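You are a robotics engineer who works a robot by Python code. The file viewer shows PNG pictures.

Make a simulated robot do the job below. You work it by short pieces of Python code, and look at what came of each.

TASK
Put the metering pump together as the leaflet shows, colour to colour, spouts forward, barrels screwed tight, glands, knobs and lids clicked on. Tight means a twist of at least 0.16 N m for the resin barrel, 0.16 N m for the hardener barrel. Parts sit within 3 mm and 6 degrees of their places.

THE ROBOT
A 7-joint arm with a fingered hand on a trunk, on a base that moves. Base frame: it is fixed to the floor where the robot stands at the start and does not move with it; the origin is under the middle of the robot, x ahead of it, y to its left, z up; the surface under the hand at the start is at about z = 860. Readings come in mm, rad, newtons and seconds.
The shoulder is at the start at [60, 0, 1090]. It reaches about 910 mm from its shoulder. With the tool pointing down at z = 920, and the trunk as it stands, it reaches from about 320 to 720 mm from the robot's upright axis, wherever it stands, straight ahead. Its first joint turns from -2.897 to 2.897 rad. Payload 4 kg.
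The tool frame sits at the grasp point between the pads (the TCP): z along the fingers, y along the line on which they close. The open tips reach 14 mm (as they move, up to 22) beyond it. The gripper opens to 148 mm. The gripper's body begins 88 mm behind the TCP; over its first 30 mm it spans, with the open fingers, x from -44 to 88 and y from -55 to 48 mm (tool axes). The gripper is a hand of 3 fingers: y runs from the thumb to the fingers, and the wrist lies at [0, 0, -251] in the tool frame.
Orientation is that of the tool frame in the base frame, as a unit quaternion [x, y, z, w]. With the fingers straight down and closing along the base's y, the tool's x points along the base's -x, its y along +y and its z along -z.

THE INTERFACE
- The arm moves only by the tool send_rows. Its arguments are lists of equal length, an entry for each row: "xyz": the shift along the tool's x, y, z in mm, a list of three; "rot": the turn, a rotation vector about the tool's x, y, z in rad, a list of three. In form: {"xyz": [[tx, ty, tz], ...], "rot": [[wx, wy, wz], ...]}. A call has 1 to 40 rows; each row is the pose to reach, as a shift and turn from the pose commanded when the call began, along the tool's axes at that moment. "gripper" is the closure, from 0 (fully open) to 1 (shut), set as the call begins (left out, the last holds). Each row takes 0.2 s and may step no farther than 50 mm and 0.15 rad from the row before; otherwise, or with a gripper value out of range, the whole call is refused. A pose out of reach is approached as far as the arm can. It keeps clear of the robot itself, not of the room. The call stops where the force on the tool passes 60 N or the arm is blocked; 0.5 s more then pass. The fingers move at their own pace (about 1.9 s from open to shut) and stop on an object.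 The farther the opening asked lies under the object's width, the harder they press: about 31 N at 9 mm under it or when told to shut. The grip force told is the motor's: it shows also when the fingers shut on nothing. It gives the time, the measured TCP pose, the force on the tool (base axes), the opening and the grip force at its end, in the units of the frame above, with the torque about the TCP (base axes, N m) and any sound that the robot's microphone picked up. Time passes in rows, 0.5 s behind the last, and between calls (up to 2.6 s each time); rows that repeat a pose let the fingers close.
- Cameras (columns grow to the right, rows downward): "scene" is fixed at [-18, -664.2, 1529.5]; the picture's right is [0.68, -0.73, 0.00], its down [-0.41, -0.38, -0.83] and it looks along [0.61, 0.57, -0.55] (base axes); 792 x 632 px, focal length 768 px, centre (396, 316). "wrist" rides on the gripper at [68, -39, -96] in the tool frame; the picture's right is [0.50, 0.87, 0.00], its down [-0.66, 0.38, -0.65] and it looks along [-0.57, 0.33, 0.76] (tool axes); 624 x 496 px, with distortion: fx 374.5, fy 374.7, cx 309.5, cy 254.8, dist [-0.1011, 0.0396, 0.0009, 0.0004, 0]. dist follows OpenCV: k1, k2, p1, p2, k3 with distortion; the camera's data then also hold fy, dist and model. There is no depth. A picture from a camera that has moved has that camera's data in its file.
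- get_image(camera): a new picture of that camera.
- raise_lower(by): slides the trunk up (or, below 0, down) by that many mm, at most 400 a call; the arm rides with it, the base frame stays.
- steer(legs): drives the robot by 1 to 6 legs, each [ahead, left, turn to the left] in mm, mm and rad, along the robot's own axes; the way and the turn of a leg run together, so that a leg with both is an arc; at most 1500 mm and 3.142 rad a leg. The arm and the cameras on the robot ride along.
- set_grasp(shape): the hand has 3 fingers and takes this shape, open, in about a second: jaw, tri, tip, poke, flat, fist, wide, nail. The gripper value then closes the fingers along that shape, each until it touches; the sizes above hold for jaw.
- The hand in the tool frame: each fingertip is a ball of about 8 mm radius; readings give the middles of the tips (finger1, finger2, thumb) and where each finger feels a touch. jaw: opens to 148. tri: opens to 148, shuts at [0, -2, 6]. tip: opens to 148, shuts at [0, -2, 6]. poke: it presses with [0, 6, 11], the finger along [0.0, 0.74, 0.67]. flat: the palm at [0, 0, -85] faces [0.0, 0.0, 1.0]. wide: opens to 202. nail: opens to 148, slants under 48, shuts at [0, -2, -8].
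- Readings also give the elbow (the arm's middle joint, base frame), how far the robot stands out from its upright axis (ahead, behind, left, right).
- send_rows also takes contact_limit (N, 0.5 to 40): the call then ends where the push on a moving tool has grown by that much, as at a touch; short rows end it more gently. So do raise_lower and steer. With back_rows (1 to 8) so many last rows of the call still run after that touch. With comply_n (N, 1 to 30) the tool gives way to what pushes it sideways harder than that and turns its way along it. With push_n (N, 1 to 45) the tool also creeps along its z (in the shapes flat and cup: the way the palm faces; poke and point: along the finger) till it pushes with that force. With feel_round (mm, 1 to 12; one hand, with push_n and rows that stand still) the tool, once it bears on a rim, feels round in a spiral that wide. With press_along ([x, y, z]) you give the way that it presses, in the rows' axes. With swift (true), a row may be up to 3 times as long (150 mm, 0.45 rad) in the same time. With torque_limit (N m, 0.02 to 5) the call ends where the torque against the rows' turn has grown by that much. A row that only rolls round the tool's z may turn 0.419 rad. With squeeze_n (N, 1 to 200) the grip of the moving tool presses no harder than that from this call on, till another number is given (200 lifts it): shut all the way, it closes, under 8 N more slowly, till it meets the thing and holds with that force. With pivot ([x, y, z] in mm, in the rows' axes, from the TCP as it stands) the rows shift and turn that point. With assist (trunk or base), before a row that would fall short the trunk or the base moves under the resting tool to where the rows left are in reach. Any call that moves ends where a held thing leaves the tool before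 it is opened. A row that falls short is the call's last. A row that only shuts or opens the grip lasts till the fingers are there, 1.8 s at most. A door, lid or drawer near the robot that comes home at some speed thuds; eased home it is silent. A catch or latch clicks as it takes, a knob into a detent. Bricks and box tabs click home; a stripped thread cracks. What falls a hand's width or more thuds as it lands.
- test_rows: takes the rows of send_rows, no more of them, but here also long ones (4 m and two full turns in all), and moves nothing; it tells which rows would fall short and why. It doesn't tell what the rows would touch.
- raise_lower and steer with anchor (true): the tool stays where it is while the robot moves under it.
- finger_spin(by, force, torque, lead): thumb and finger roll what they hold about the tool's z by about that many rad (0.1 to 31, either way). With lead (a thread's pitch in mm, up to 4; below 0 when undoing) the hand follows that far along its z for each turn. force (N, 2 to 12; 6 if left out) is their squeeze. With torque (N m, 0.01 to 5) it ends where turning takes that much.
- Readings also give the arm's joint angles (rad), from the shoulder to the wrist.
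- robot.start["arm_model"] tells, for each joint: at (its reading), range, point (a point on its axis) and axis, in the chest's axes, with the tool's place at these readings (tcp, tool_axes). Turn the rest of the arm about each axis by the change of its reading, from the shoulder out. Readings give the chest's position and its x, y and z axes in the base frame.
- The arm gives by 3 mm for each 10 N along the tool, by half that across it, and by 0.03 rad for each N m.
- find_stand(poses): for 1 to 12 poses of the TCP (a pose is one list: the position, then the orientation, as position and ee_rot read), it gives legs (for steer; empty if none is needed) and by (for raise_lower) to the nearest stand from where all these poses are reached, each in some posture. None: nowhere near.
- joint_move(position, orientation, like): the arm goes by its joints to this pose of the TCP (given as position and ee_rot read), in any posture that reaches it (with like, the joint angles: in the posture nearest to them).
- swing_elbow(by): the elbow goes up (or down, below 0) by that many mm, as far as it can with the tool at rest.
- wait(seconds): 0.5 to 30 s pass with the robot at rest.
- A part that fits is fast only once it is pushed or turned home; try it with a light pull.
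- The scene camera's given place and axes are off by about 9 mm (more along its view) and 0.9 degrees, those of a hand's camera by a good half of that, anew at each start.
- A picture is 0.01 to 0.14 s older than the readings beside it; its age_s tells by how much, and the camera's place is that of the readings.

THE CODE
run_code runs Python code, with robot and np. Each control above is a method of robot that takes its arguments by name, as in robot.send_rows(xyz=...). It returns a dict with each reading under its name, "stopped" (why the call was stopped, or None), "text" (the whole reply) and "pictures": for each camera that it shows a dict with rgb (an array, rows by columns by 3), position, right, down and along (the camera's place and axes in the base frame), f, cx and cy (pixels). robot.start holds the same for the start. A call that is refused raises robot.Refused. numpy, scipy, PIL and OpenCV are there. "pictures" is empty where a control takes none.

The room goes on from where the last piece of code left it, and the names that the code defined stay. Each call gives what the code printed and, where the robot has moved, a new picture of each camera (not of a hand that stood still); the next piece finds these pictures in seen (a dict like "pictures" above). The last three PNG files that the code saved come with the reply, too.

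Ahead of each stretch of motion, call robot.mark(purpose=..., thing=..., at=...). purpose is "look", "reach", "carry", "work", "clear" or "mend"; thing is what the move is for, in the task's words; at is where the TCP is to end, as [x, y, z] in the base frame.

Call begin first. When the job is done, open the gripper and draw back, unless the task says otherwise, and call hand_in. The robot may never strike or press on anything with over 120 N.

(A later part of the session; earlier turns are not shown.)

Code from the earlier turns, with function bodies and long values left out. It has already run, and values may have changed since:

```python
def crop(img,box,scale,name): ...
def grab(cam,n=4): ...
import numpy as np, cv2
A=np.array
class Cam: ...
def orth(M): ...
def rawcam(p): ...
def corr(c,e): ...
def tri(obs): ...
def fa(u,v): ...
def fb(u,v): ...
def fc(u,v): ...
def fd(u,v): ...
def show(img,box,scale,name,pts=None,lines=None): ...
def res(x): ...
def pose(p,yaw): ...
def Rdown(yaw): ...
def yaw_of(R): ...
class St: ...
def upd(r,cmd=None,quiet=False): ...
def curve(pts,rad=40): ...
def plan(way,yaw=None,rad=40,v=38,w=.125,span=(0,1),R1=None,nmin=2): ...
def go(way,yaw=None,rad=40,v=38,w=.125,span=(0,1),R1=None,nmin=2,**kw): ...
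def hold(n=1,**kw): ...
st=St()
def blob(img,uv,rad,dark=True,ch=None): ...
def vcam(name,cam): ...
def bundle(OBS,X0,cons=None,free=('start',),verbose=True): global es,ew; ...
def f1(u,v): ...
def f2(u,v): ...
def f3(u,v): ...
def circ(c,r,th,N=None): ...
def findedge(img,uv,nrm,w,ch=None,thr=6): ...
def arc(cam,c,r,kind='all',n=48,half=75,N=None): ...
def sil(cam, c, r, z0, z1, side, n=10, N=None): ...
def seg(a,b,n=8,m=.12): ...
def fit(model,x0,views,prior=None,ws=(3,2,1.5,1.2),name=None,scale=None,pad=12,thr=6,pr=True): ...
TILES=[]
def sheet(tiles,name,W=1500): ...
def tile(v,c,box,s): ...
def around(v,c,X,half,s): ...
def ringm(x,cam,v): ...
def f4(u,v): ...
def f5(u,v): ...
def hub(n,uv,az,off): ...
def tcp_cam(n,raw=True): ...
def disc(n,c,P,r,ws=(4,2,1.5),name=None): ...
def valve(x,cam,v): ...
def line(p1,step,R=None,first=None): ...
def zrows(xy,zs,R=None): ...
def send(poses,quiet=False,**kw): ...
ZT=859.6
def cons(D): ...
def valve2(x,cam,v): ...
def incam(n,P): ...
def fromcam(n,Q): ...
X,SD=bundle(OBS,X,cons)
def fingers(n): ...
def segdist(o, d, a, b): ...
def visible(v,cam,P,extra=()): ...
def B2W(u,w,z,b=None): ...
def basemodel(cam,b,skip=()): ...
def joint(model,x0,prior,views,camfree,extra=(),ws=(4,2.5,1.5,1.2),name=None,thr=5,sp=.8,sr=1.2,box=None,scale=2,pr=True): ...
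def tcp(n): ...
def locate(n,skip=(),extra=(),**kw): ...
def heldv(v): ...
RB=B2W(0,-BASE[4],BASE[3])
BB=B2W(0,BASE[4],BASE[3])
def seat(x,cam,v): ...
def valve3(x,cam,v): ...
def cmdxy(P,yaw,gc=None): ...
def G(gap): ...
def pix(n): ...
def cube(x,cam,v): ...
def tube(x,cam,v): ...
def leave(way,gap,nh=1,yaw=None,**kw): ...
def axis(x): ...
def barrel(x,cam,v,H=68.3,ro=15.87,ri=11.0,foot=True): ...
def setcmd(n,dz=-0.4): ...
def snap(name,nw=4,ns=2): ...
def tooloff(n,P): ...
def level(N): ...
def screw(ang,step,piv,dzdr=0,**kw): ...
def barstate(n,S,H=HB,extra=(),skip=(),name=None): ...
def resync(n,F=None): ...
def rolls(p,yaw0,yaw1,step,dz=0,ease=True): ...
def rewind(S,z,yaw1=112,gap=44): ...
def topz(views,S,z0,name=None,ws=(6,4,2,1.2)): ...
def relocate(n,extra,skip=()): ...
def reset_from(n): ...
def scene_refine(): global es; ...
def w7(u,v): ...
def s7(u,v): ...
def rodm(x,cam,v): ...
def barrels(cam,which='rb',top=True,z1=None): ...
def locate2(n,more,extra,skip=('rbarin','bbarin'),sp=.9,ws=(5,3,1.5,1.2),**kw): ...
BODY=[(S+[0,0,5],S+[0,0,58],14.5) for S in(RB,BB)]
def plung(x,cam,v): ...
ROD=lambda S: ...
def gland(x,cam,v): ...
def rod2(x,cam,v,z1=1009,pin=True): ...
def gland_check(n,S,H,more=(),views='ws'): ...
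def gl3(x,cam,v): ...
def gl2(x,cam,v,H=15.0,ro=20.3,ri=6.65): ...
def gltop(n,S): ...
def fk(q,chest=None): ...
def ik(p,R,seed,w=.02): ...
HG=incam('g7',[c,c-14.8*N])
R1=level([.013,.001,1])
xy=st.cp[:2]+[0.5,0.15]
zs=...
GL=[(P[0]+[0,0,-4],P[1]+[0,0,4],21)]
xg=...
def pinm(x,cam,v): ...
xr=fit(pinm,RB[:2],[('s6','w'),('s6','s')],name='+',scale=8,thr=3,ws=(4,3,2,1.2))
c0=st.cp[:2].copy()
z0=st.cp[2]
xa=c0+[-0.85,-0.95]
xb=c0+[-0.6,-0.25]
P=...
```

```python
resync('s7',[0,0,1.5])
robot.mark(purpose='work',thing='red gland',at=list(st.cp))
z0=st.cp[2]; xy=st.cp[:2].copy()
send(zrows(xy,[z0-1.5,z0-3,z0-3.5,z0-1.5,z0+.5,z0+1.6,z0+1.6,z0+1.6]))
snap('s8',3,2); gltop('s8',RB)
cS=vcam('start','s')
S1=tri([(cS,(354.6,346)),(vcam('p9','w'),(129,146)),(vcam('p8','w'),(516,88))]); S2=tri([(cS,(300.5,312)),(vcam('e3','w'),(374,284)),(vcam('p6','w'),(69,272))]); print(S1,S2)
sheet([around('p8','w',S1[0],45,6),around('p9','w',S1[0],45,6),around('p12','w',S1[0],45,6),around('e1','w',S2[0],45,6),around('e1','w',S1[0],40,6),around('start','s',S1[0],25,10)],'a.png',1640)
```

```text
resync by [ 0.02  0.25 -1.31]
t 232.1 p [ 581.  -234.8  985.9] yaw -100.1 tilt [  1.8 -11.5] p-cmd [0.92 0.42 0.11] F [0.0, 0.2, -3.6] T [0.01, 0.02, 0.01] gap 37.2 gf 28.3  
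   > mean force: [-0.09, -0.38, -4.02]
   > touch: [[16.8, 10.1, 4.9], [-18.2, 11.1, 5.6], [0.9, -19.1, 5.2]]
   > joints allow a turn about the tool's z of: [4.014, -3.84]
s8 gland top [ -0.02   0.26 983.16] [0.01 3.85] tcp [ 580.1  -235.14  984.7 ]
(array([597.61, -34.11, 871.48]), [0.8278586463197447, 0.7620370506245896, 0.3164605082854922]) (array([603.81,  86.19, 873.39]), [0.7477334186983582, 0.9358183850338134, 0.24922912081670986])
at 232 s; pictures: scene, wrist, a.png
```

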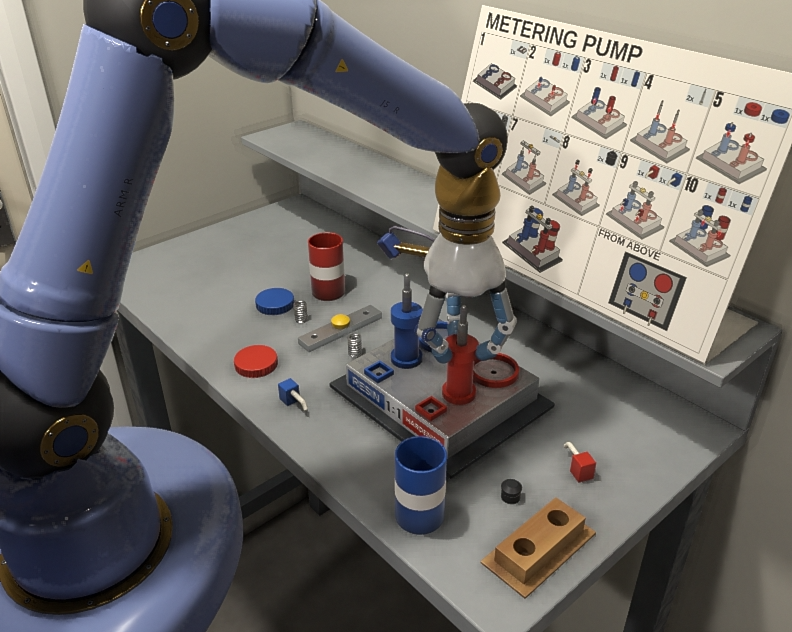

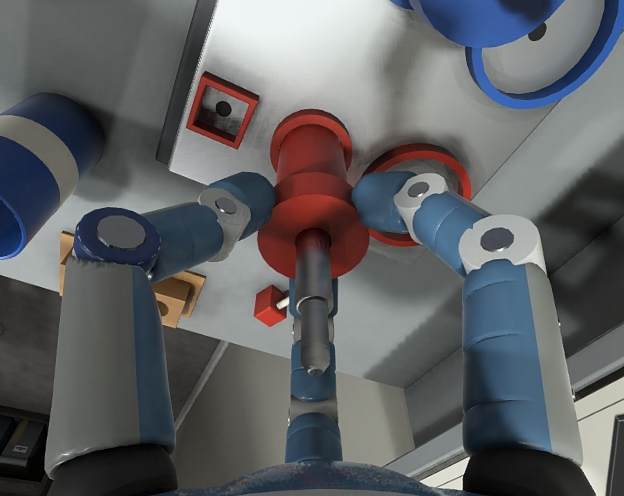

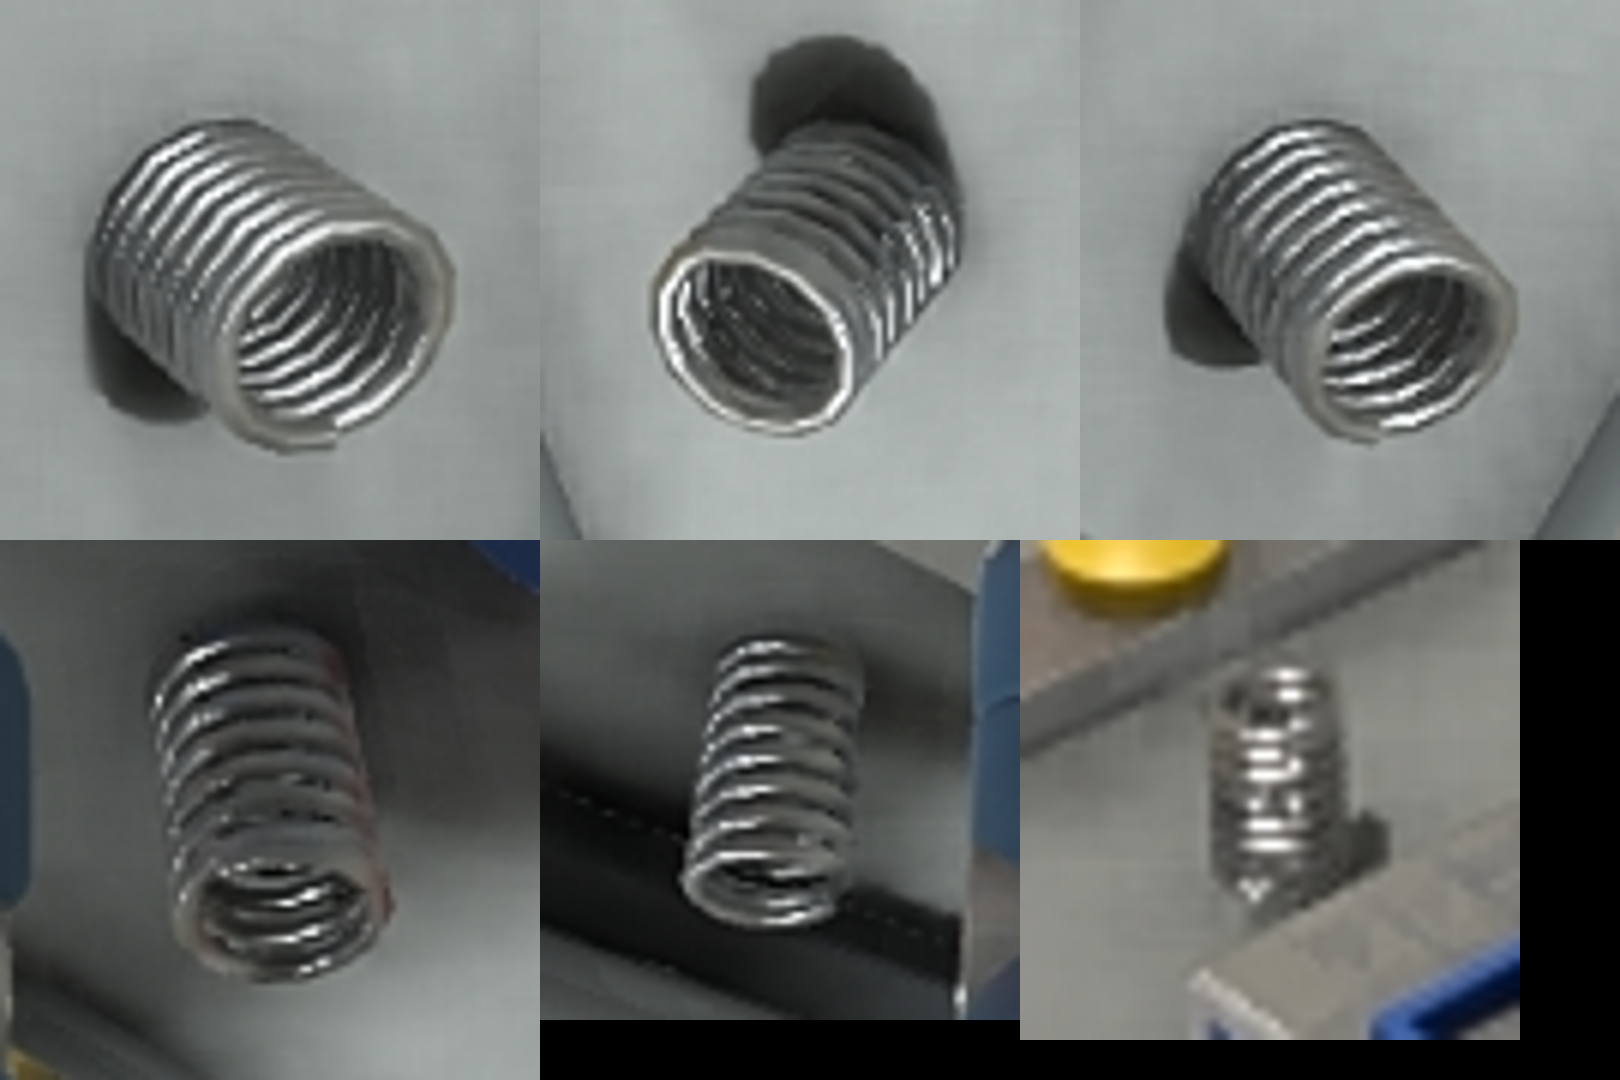

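```python
def spr(x,cam,v):
    c=A([x[0],x[1],x[2]]); r=x[3]
    return [sil(cam,c,r,ZT+3,x[2]-3,s,14) for s in(1,-1)]+[arc(cam,c,r,'far',half=80),arc(cam,[x[0],x[1],ZT+1],r,'near',half=60)]
xS1=fit(spr,[597.6,-34.1,885,9],[('p8','w'),('p9','w'),('p12','w'),('p10','w')],name='+',thr=4,ws=(4,3,2,1.5),scale=4)
xS2=fit(spr,[603.8,86.2,885,9],[('e3','w'),('e2','w'),('p6','w'),('p7','w')],name='+',thr=4,ws=(4,3,2,1.5),scale=4)
def Ypt(y,u,w,z): 
    c,s=np.cos(np.radians(y[2])),np.sin(np.radians(y[2])); return A([y[0]+c*u-s*w,y[1]+s*u+c*w,z])
def yoke0(y,cam,v):
    zt,hl,hw,hs,rh,rb,zb=y[3:10]; q=[Ypt(y,i*hl,j*hw,zt) for i,j in((1,1),(1,-1),(-1,-1),(-1,1))]
    L=[seg(q[i],q[(i+1)%4],(6,24)[i%2],.05) for i in range(4)]+[arc(cam,Ypt(y,s*hs,0,zt),rh,n=24) for s in(1,-1)]
    return L+[arc(cam,Ypt(y,0,0,zb),rb,n=36)]
y0=[*((X['yh1']+X['yh2'])/2)[:2],-8,869.5,64,12,48,4.5,12,875]
xY=joint(yoke0,y0,[4,4,4,3,5,3,1,1,2,4],[('start','w'),('start','s'),('p6','w'),('p9','w'),('p12','w'),('e2','w')],[],name='+',ws=(6,4,3,2,1.2),scale=3)
sheet(TILES,'a.png')
```

```text
fit [597.77 -34.04 884.51   9.26] sd [0.03 0.04 0.08 0.02] med 0.36 in 0.59 n 293
fit [604.31  87.85 885.1    8.68] sd [0.05 0.07 0.08 0.04] med 0.41 in 0.57 n 299
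joint [624.03  20.75  -7.78 868.52  67.88  13.97  47.66   4.71  13.84 877.03] sd [0.04 0.04 0.04 0.05 0.08 0.04 0.07 0.04 0.04 0.05] med 0.20 in 0.85 n 566
at 232 s; pictures: a.png
```

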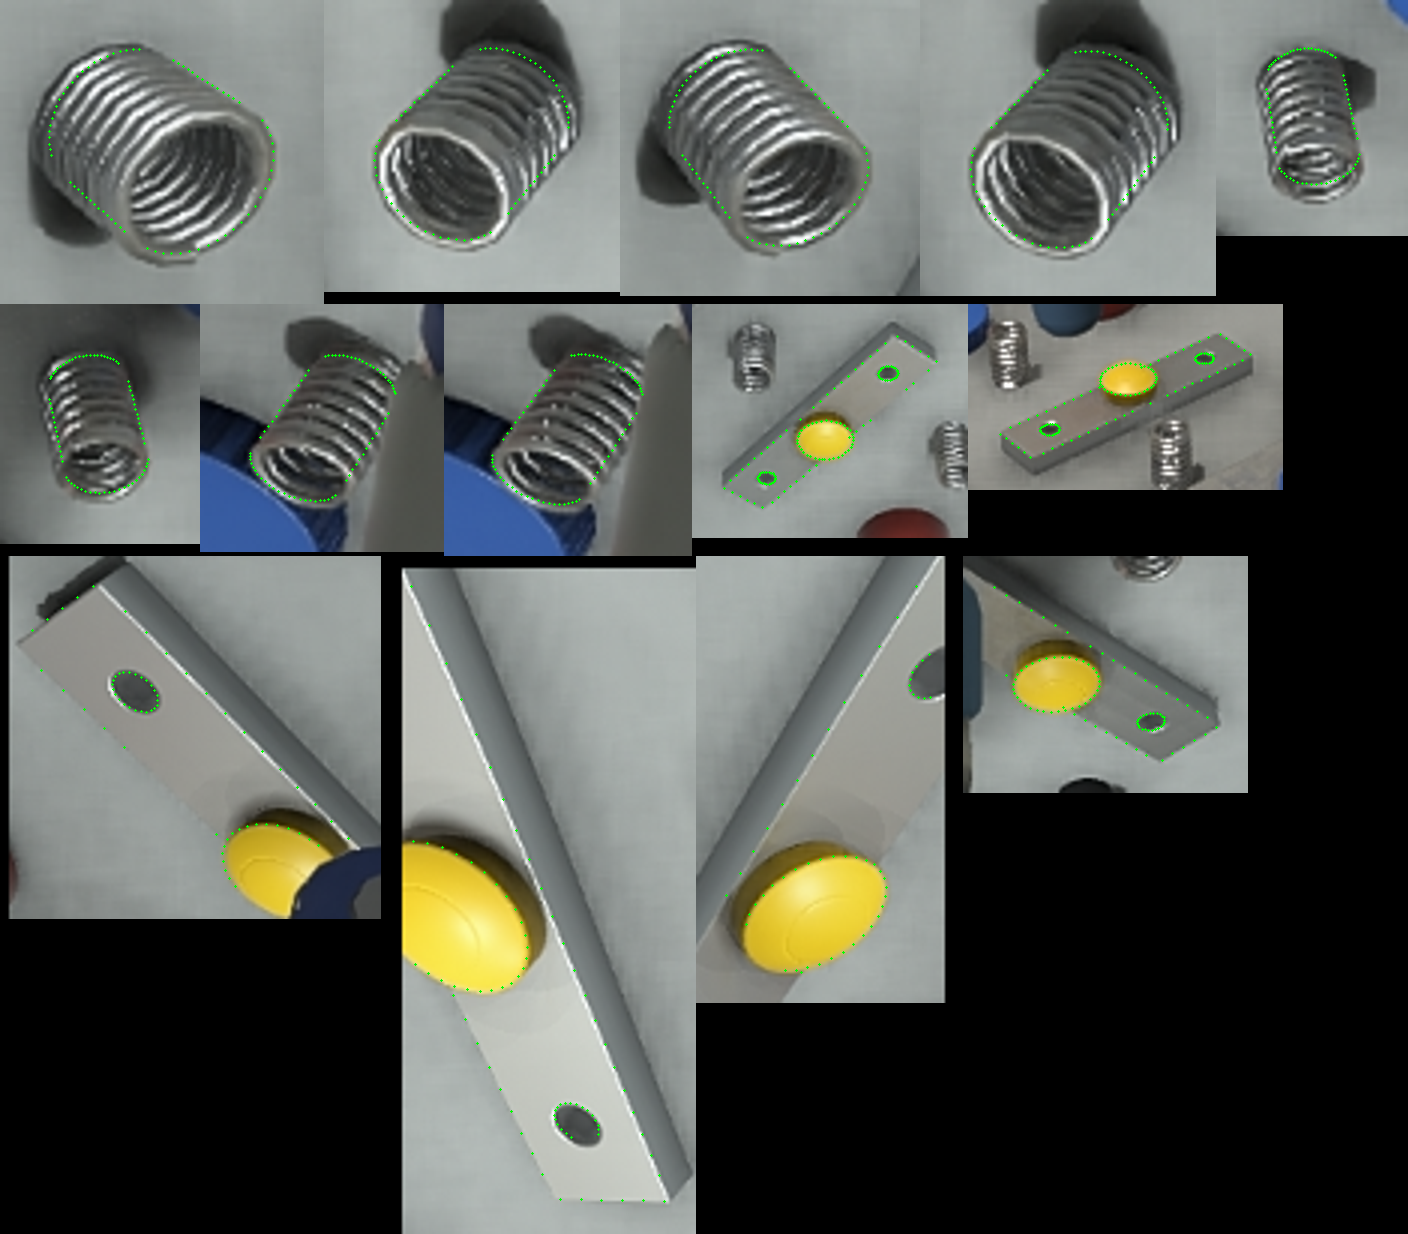

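```python
robot.mark(purpose='clear',thing='red gland',at=[*RB[:2],1060])
send([(st.cp+[0,0,-1.4],st.cR)],gripper=G(54),quiet=True)
xy=cmdxy(xS1,-100,[-0.8,-0.3])
robot.mark(purpose='reach',thing='spring',at=[*xy,884.5])
go([[*RB[:2],1085],[*xy,1085],[*xy,915]],yaw=-100,rad=[34,60])
v=snap('f1',6,2)
GLS=[(S+[0,0,65],S+[0,0,72],21) for S in(RB,BB)]
locate2('f1',lambda c:barrels(c,top=False,z1=960),BODY+ROD(RB)+ROD(BB)+GLS)
def spr(x,cam,v,H=27.):
    c,N=axis(x); r=x[5]
    return [sil(cam,c,r,c[2]-H+3,c[2]-3,s,20,N) for s in(1,-1)]+[arc(cam,c-N*1.1,r+.15,'far',half=80,N=N),arc(cam,c-N*(H-1.1),r+.15,'near',half=70,N=N)]
x=joint(spr,[*xS1[:2],886.6,0,0,10],[2,2,2,0,0,1],[('f1','w')],[],name='a.png',scale=8,thr=4)
```

```text
t 236.3 p [597.6 -33.9 916.8] yaw -100.1 tilt [-1.3  1.5] p-cmd [-0.61 -0.6   1.8 ] F [0.2, -0.1, -0.2] T [0.0, -0.01, -0.01] gap 55.1 gf 0.2  
   > joints allow a turn about the tool's z of: [3.491, -4.189]
joint [] sd [] med 0.08 in 0.95 n 132
   f1 [-1.68 -0.71  0.32 -0.34 -0.2   0.34] tcp [597.57 -33.98 915.29] cmd [598.21 -33.3  915.  ] read [597.6 -33.9 916.8]
joint [597.35 -33.94 889.43   9.72] sd [0.23 0.56 0.97 0.08] med 0.15 in 0.76 n 85
at 236 s; pictures: scene, wrist, a.png
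```

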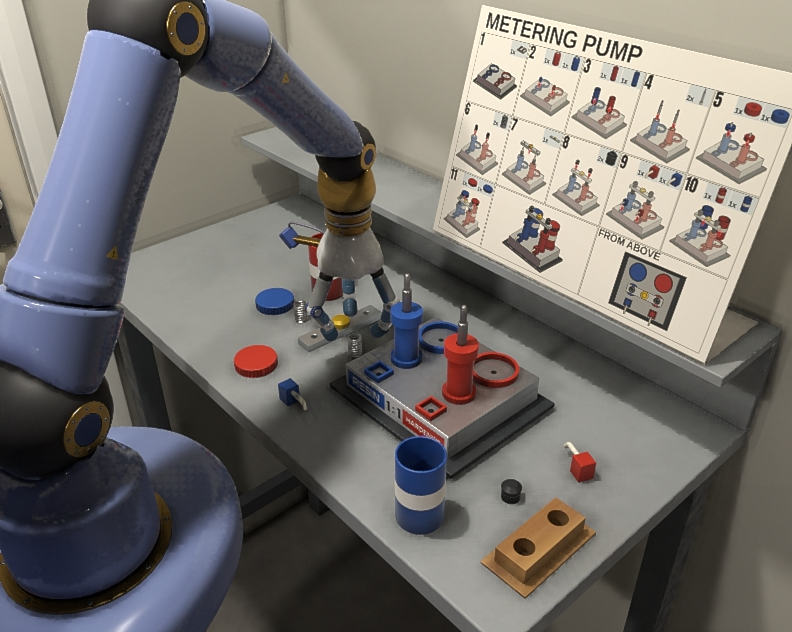

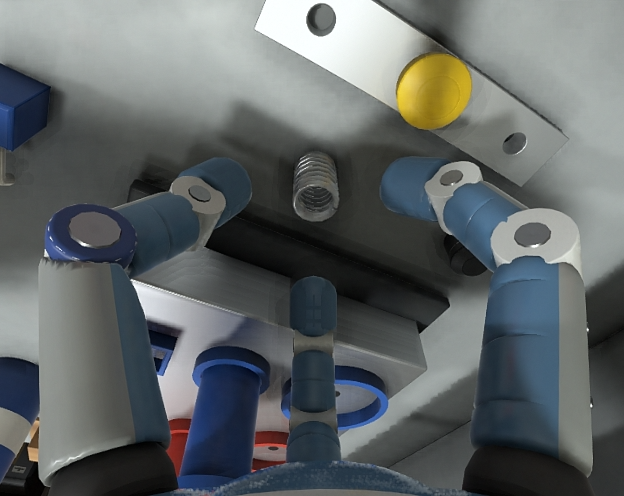

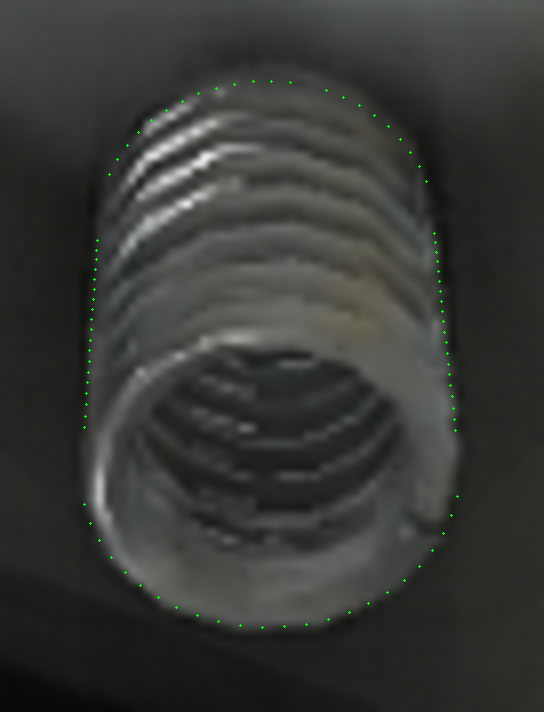

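```python
resync('f1'); xy=cmdxy([597.5,-34.0],-100,[-0.8,-0.3])
send(zrows(xy,[911,902,893,887.5,885.5]),quiet=True,gripper=G(34))
send([(st.cp,st.cR)],gripper=1.0,squeeze_n=8)
print(st.r['fingertips'])
v=snap('g8',5,1)
def spr(x,cam,v,H=29.5,r=9.85):
    c,N=axis(x)
    return [sil(cam,c,r,c[2]-H+3,c[2]-3,s,20,N) for s in(1,-1)]+[arc(cam,c-N*1.1,r+.15,'far',half=85,N=N),arc(cam,c-N*(H-1.1),r+.15,'near',half=70,N=N)]
xg=joint(spr,[597.5,-34,889.1,0,0],[3,3,.5,20,20],[('g8','w')],[],thr=4,name='+',scale=5)
c,N=axis(xg); HS=incam('g8',[c,c-29.5*N]); ob=tooloff('g8',fromcam('g8',HS)); print(ob)
xy2=cmdxy(RB,-100,ob[1])
robot.mark(purpose='carry',thing='spring',at=[*xy2,1009])
go([[*xy,1092],[*xy2,1090],[*xy2,1068]],yaw=-100,rad=[50,14])
v=snap('t1',6,5)
def spring_check(n,S,H,more=(),zr=(1019,1030)):
    P=fromcam(n,H); GL=[(P[0],P[1],11)]
    locate2(n,lambda c:barrels(c,top=False,z1=960),BODY+ROD(RB)+ROD(BB)+GLS+GL+list(more))
    P=fromcam(n,H); N=(P[0]-P[1])/29.5; print('expected',P-[S[0],S[1],0])
    xg=joint(spr,[*P[0],N[0]*1e3,N[1]*1e3],[1.5,1.5,.7,20,20],[(n,'w'),(n,'s')],[],name='+',scale=5,thr=4,ws=(3,2,1.5,1.2))
    c,N=axis(xg); print('top',c-[S[0],S[1],0],'foot',c-29.5*N-[S[0],S[1],0])
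    xr=joint(lambda x,cam,v:[sil(cam,[x[0],x[1],1000],6,990,1009,s,12) for s in(1,-1)],S[:2],[1,1],[(n,'w'),(n,'s')],[],GL,name='+',scale=4,thr=3,ws=(3,2,1.5,1.2),pr=False); print('rod',xr-S[:2])
    sheet(TILES,'a.png'); return xg,xr
xg,xr=spring_check('t1',RB,HS)
```

```text
resync by [-0.64 -0.67  0.69]
t 239.1 p [599.8 -32.9 885.6] yaw -100.1 tilt [-1.3  1.5] p-cmd [1.87 0.36 0.1 ] F [-0.6, 0.5, -0.3] T [0.0, -0.02, 0.01] gap 14.9 gf 8.2  
   > mean force: [0.17, 0.04, 0.09]
   > touch: [[9.0, 5.9, 6.1], [-8.9, 4.8, 5.5], [-0.2, -7.9, 5.7]]
   > joints allow a turn about the tool's z of: [3.491, -4.189]
[[14.3, 8.1, 5.1], [-14.3, 7.0, 5.9], [0.0, -13.6, 6.2]]
joint [598.11 -33.24 888.97 -10.92   1.49] sd [ 0.21  0.46  0.41  8.85 11.3 ] med 0.13 in 0.94 n 33
[[ 0.05  0.17 -3.87]
 [ 0.09  0.5  25.62]]
t 242.4 p [ 580.2 -236.8 1067.1] yaw -100.1 tilt [0.2 2.8] p-cmd [ 1.62 -0.45 -0.9 ] F [-0.2, 0.2, 0.0] T [-0.01, 0.0, -0.03] gap 15.3 gf 8.3  
   > touch: [[8.2, 5.3, 6.1], [-8.4, 4.4, 6.0], [0.4, -7.9, 6.5]]
   > joints allow a turn about the tool's z of: [4.014, -2.967]
joint [] sd [] med 0.11 in 0.95 n 473
   t1 [-0.82 -0.95 -0.77 -0.7  -0.99 -0.44] tcp [ 578.64 -236.33 1067.38] cmd [ 578.58 -236.35 1068.  ] read [ 580.2 -236.8 1067.1]
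expected [[  -0.27    0.05 1071.26]
 [   0.09    0.   1041.76]]
joint [ 579.   -236.09 1071.23  -13.08   36.4 ] sd [0.11 0.16 0.11 8.1  6.5 ] med 0.33 in 0.75 n 67
top [  -0.09    0.26 1071.23] foot [   0.3    -0.81 1041.75]
rod [-0.1  -0.74]
at 242 s; pictures: scene, wrist, a.png
```

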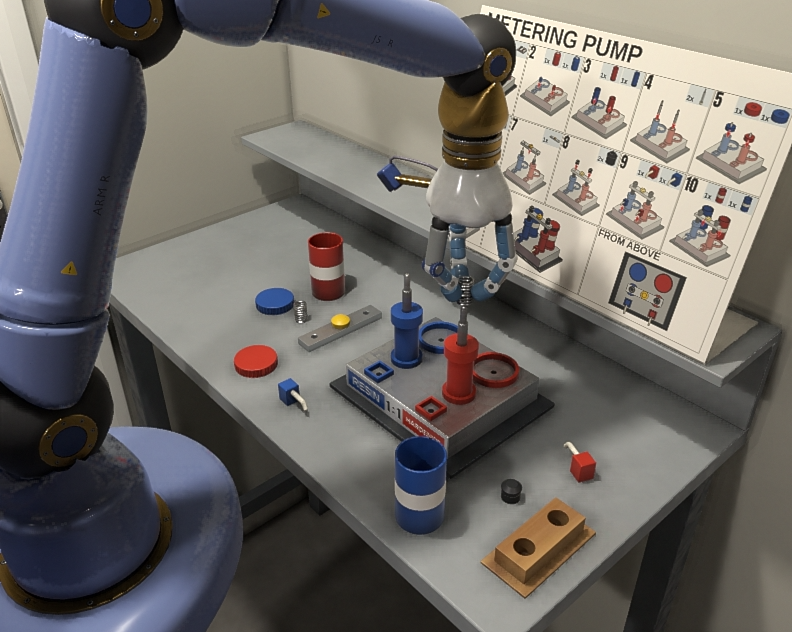

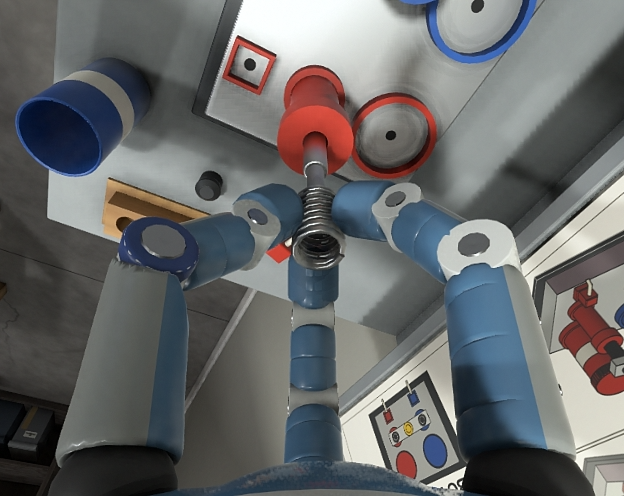

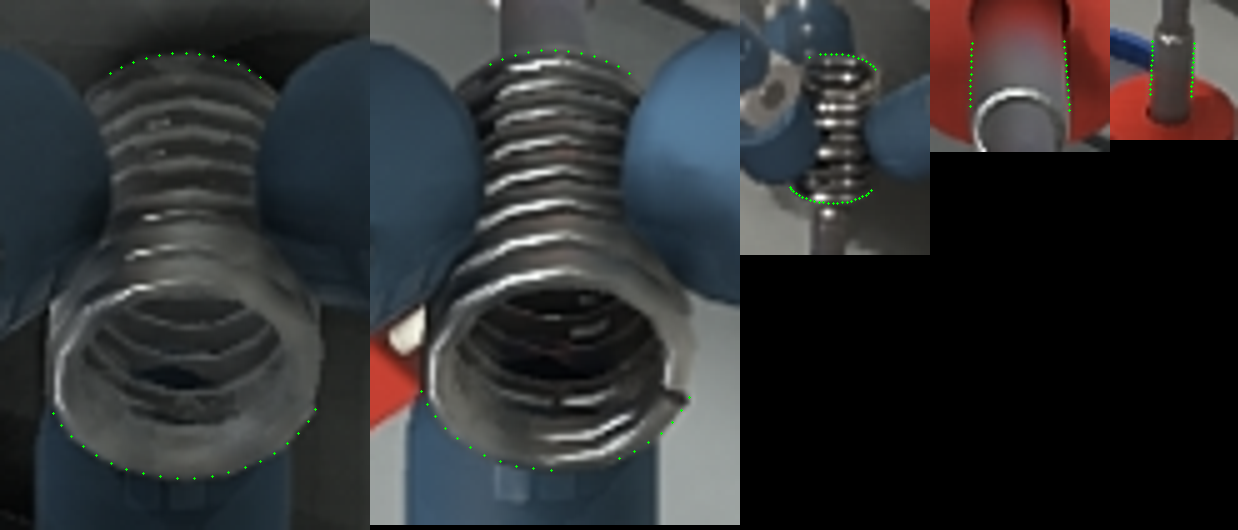

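```python
resync('t1'); xy=st.cp[:2]+[-0.2,-0.3]
zs=[1065,1061,1056,1051,1046,1042,1039.5,1037.5,1035.5,1032,1027,1022,1017,1013.5]+list(np.arange(1012,1004,-1.2))
r=send(zrows(xy,zs),contact_limit=2.5); print(st.cp)
v=snap('t2',4,2)
P=fromcam('t2',HS); locate2('t2',lambda c:barrels(c,top=False,z1=960),BODY+ROD(RB)+ROD(BB)+GLS+[(*P,11)]); print(fromcam('t2',HS))
sheet([tile('t2','w',(250,130,380,330),4),around('t2','s',RB+[0,0,100],40,8)],'a.png')
```

```text
resync by [ 0.06  0.02 -0.22]
t 246.8 p [ 579.6 -236.8 1010.1] yaw -100.1 tilt [-1.3  1.5] p-cmd [0. 0. 0.] F [-0.6, 0.5, 1.3] T [-0.01, 0.02, 0.01] gap 16.1 gf 7.7 STOP: stopped in row 20: the force on the tool changed by as much as was asked; the commanded pose now lies on the row's line, as far along as the tool got
   > touch: [[9.7, 5.8, 6.0], [-9.4, 4.8, 4.9], [0.3, -7.9, 4.0]]
   > joints allow a turn about the tool's z of: [4.014, -3.84]
   > stopped in row 20: the force on the tool changed by as much as was asked; the commanded pose now lies on the row's line, as far along as the tool got
[ 578.44 -236.63 1010.1 ]
joint [] sd [] med 0.11 in 0.96 n 435
   t2 [ 0.17 -0.39 -0.47 -0.95 -0.32 -1.11] tcp [ 579.1  -235.73 1009.13] cmd [ 578.44 -236.63 1010.1 ] read [ 579.6 -236.8 1010.1]
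[[ 579.27 -235.7  1013.01]
 [ 579.61 -235.8   983.51]]
at 247 s; pictures: scene, wrist, a.png
```

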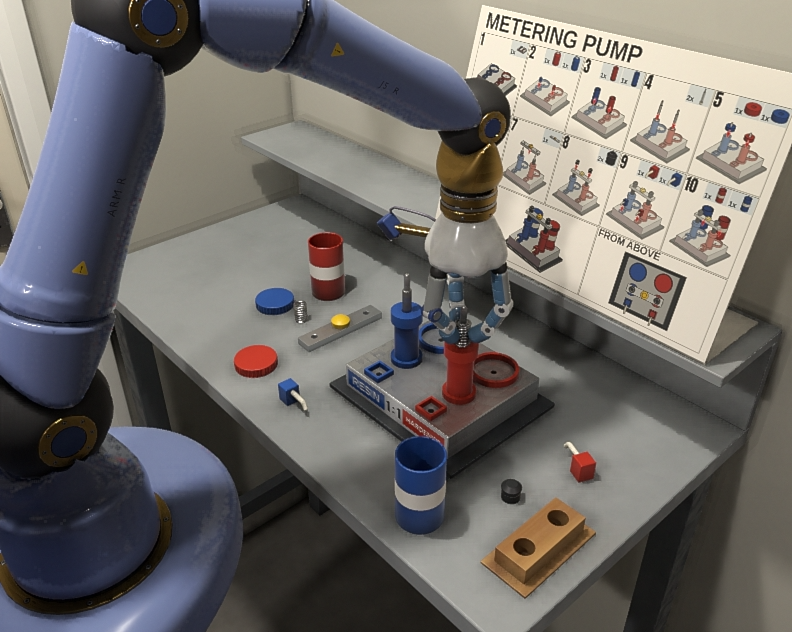

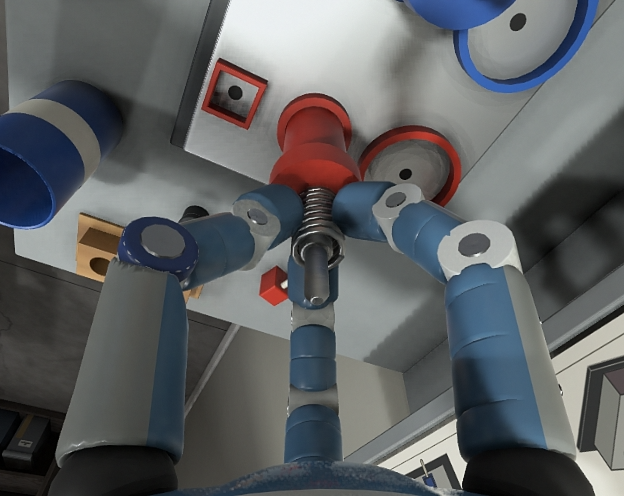

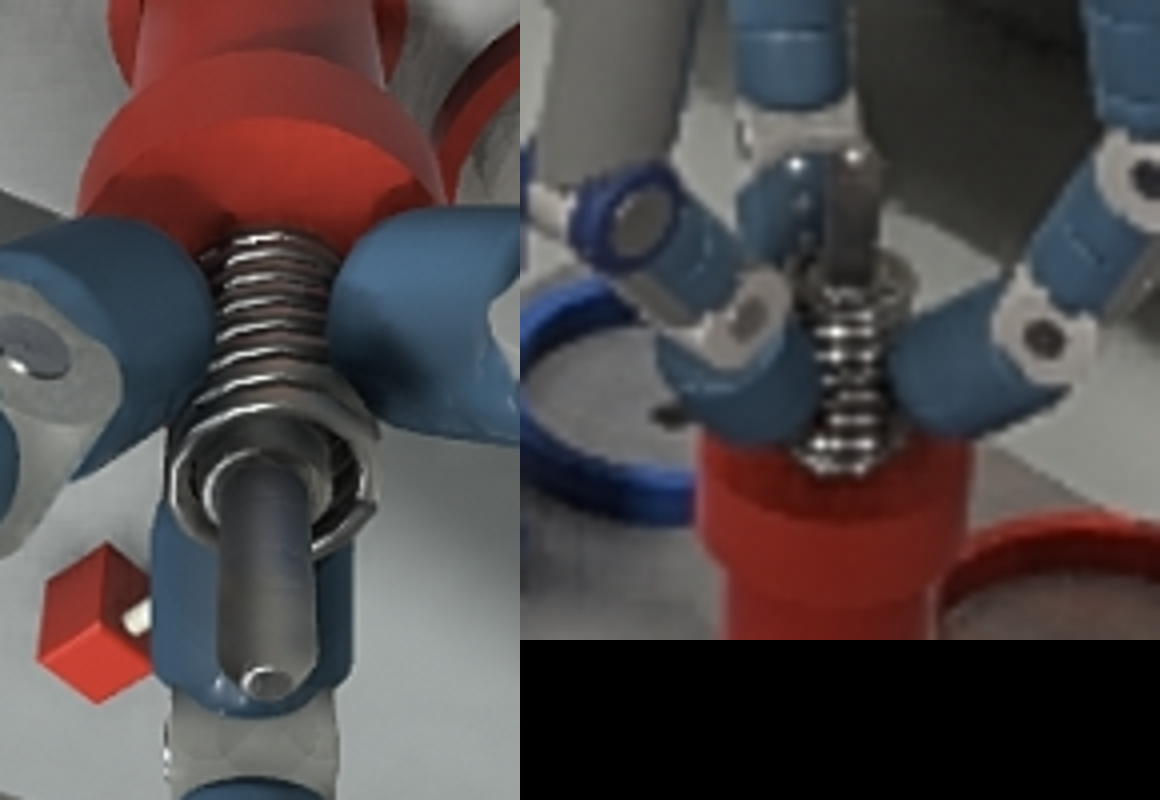

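```python
def lid0(x,cam,v):
    return [arc(cam,x[:3],x[3],n=72),arc(cam,[x[0],x[1],ZT],x[3],'near',half=60)]
xBl=joint(lid0,[*X['Blid'][:2],873,31],[5,5,3,3],[('start','w'),('start','s'),('e3','w'),('p6','w')],[],ws=(6,4,3,2,1.2),name='+',scale=3)
xRl=joint(lid0,[*X['Rlid'][:2],873,31],[5,5,3,3],[('start','w'),('start','s'),('e3','w'),('e2','w'),('p6','w')],[],ws=(6,4,3,2,1.2),name='+',scale=3)
def tank0(x,cam,v):
    return [arc(cam,x[:3],x[3],'far',n=72,half=85),arc(cam,x[:3],x[3]-2,'near',n=72,half=60),arc(cam,[x[0],x[1],ZT],x[3],'near',half=70)]+[sil(cam,x[:3],x[3],ZT+5,x[2]-5,s,20) for s in(1,-1)]
xRt=joint(tank0,[*X['Rtanktop'][:2],954,27],[6,6,3,3],[('start','w'),('a3','s'),('a1','w'),('e3','w')],[],ws=(6,4,3,2,1.2),name='+',scale=3)
xBt=joint(tank0,[*X['Btank_top'][:2],954,27],[6,6,3,3],[('start','w'),('start','s'),('r1','w'),('r3','w'),('t1','w')],[],ws=(6,4,3,2,1.2),name='+',scale=3)
sheet(TILES,'a.png')
```

```text
joint [604.31 147.46 871.52  29.8 ] sd [0.08 0.11 0.08 0.06] med 0.18 in 0.88 n 238
joint [486.02  49.51 870.7   29.84] sd [0.06 0.06 0.06 0.04] med 0.28 in 0.67 n 303
joint [685.23 111.31 953.06  26.26] sd [0.12 0.12 0.11 0.07] med 0.22 in 0.75 n 312
joint [ 430.42 -300.77  952.79   26.92] sd [0.02 0.02 0.04 0.02] med 0.18 in 0.87 n 605
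at 247 s; pictures: a.png
```

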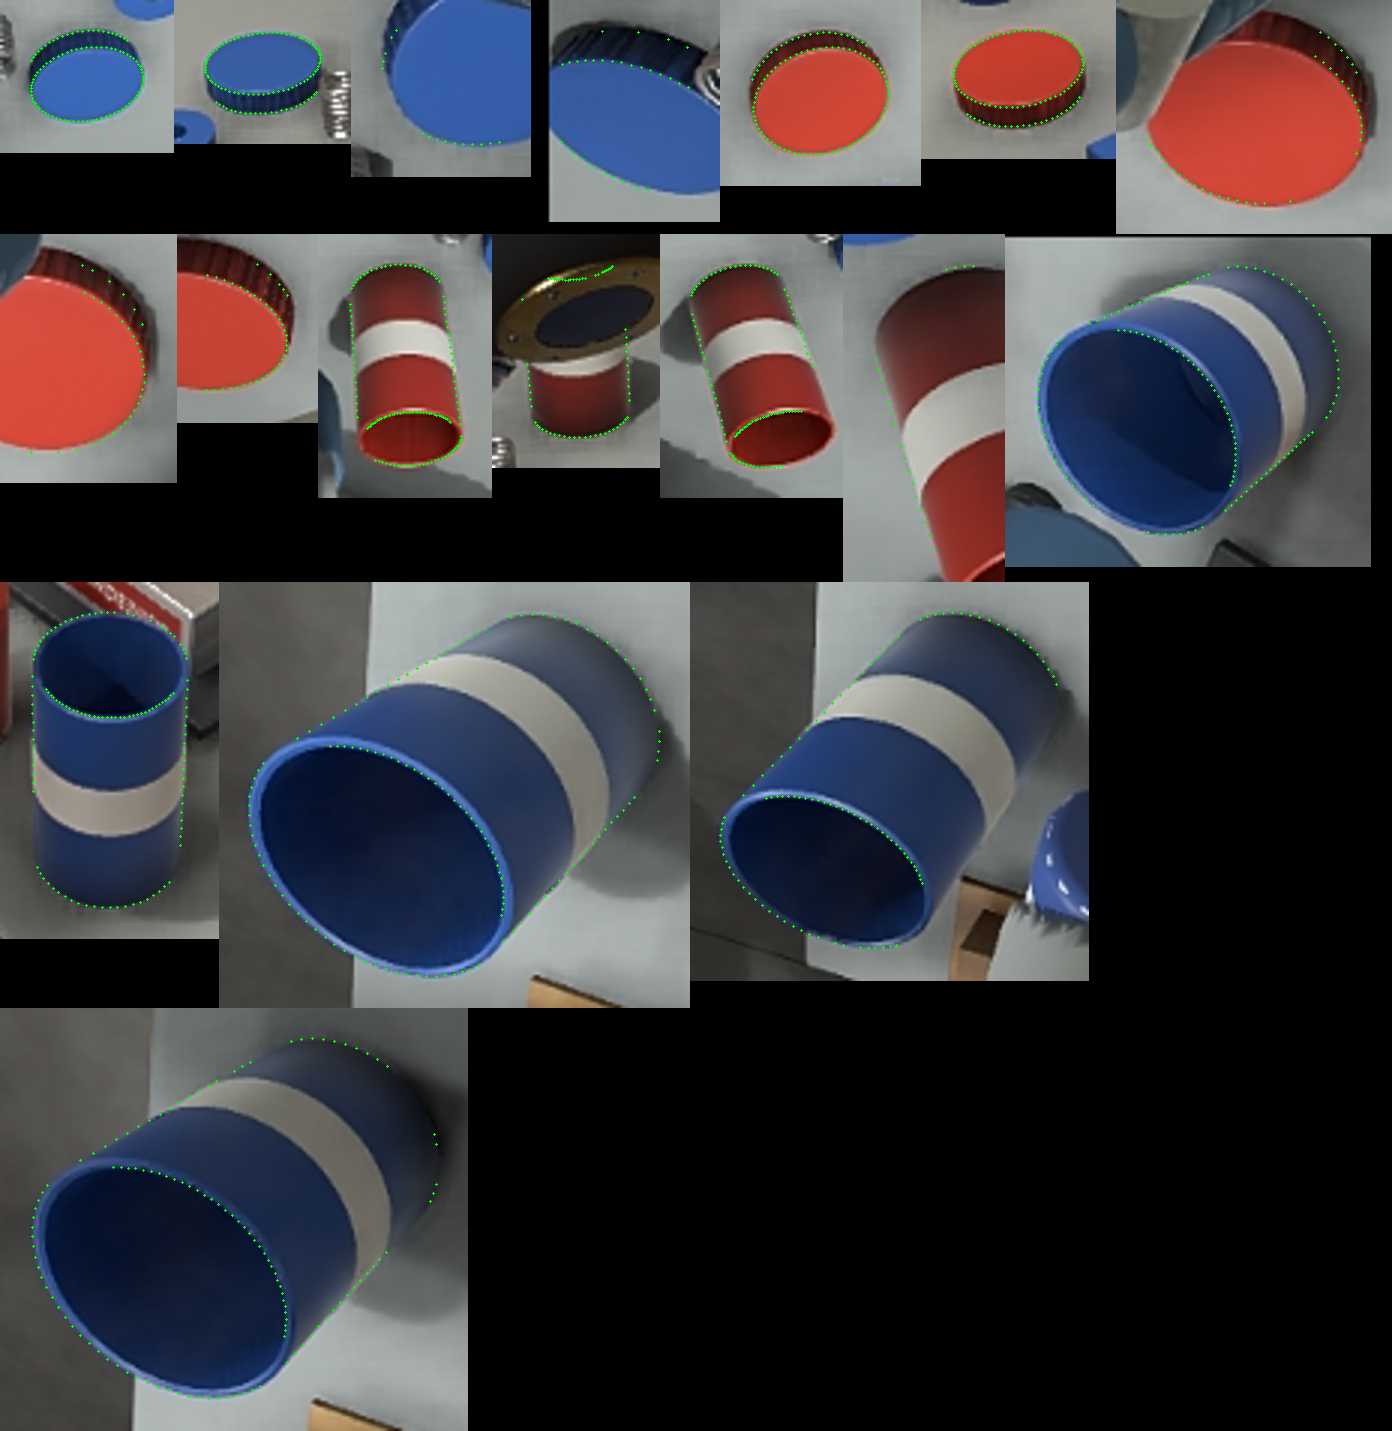

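```python
resync('t2',[0,0,1])
robot.mark(purpose='clear',thing='spring',at=[*RB[:2],1060])
send([(st.cp,st.cR)],gripper=G(32),quiet=True)
xy=cmdxy(xS2,-92,[-0.6,0])
robot.mark(purpose='reach',thing='second spring',at=[*xy,886])
go([[*RB[:2],1088],[596,0,1075],[*xy,1020],[*xy,915]],yaw=-92,rad=[34,60,40])
v=snap('f2',6,2)
x=joint(spr,[*xS2[:2],889.1,0,0],[3,3,.3,0,0],[('f2','w')],[],name='+',scale=5,thr=4,ws=(5,3,2,1.2))
x2=joint(lid0,xBl,[3,3,0,0],[('f2','w')],[],ws=(6,4,2,1.2))
TILES.append(around('f2','s',RB+[0,0,100],40,6)); sheet(TILES,'a.png')
```

```text
resync by [ 0.66  0.9  -0.87]
t 251.8 p [605.3  85.9 914.7] yaw -92.1 tilt [-4.2  1.5] p-cmd [ 0.97 -2.55 -0.3 ] F [0.2, 0.4, -0.4] T [0.0, -0.01, 0.04] gap 31.3 gf 0.2  
   > joints allow a turn about the tool's z of: [3.316, -4.189]
joint [604.24  87.26 888.58] sd [0.08 0.13 0.22] med 0.30 in 0.70 n 70
joint [605.39 149.67] sd [0.03 0.04] med 0.22 in 0.84 n 55
at 252 s; pictures: scene, wrist, a.png
```

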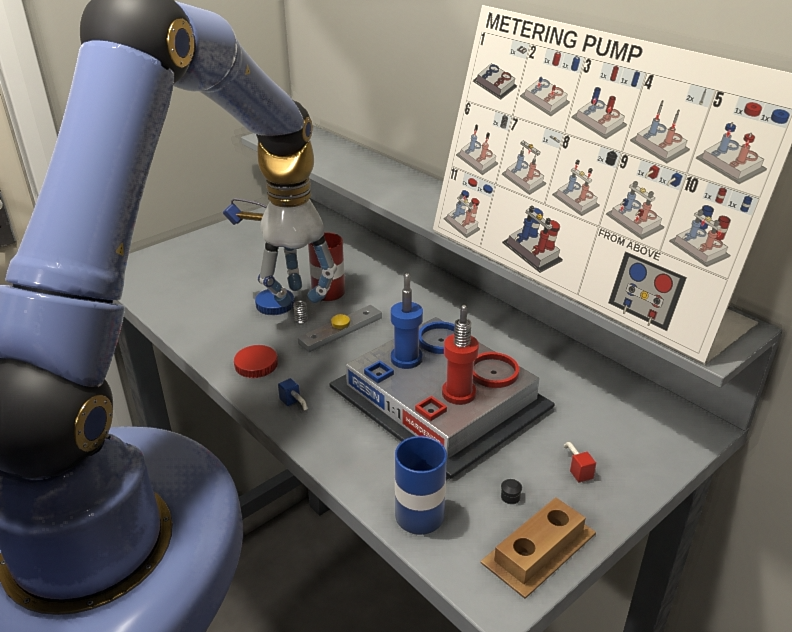

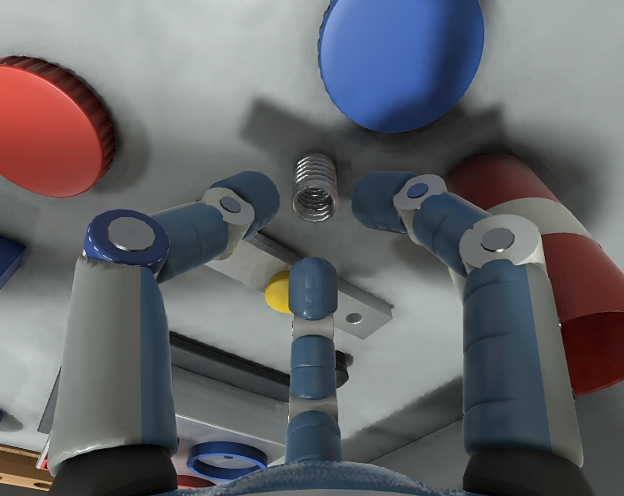

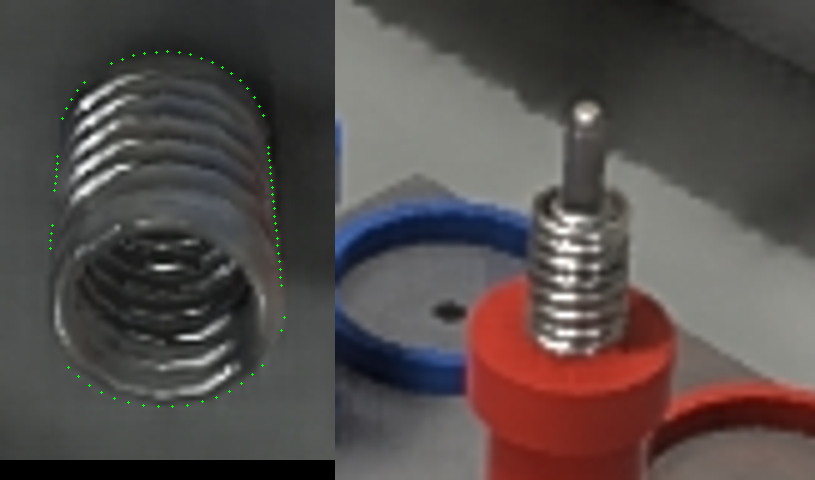

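```python
xy=cmdxy(x,-92,[-0.4,0])
send(zrows(xy,[911,903,895,889.5,886]),quiet=True)
send([(st.cp,st.cR)],gripper=1.0,squeeze_n=8)
print(st.r['fingertips'])
v=snap('g9',5,1)
xg=joint(spr,[x[0],x[1],889.1,0,0],[3,3,.5,20,20],[('g9','w')],[],thr=4,name='+',scale=5)
c,N=axis(xg); HS=incam('g9',[c,c-29.5*N]); ob=tooloff('g9',fromcam('g9',HS)); print(ob)
xy2=cmdxy(BB,-100,ob[1])
robot.mark(purpose='carry',thing='second spring',at=[*xy2,1009])
go([[*xy,1020],[596,-20,1092],[*xy2,1090],[*xy2,1068]],yaw=-100,rad=[45,50,14],span=(.3,.9))
v=snap('t3',6,5)
SPR=lambda S:[(S+[0,0,80],S+[0,0,103],11)]
xg,xr=spring_check('t3',BB,HS,more=SPR(RB))
```

```text
t 254.3 p [603.2  87.5 885.4] yaw -92.1 tilt [-4.3 -1.3] p-cmd [-1.05 -0.16 -0.6 ] F [0.1, 0.2, -0.4] T [0.04, 0.0, 0.02] gap 16.8 gf 8.4  
   > mean force: [-0.01, -0.15, 0.04]
   > touch: [[8.1, 5.0, 5.3], [-8.7, 4.4, 5.4], [0.2, -9.3, 4.4]]
   > joints allow a turn about the tool's z of: [3.316, -4.189]
[[12.0, 9.0, 4.9], [-13.6, 7.3, 5.2], [-0.5, -15.4, 5.2]]
joint [603.3   88.   887.95 -62.9   53.42] sd [0.28 0.44 0.43 8.62 9.92] med 0.21 in 0.88 n 32
[[ 0.29 -0.96 -2.35]
 [-1.09  0.93 27.06]]
t 257.6 p [ 588.5 -140.9 1068. ] yaw -100.1 tilt [ 2.8 -0.2] p-cmd [ 0.08 -1.1   0.  ] F [0.4, 0.4, 0.4] T [-0.02, -0.01, 0.02] gap 16.6 gf 8.2  
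   > touch: [[9.3, 5.5, 5.2], [-8.7, 5.0, 4.3], [0.6, -9.1, 5.0]]
   > joints allow a turn about the tool's z of: [3.84, -3.142]
joint [] sd [] med 0.11 in 0.93 n 437
   t3 [-0.61  0.9  -1.24 -0.83 -0.18 -1.82] tcp [ 587.88 -140.79 1067.13] cmd [ 588.42 -139.8  1068.  ] read [ 588.5 -140.9 1068. ]
expected [[  -2.15    0.69 1069.49]
 [  -0.58   -0.99 1040.08]]
joint [ 587.69 -139.76 1069.82  -41.04   75.3 ] sd [0.13 0.15 0.11 8.4  7.06] med 0.33 in 0.70 n 66
top [  -1.45    1.27 1069.82] foot [  -0.25   -0.95 1040.43]
rod [ 0.28 -0.17]
at 258 s; pictures: scene, wrist, a.png
```

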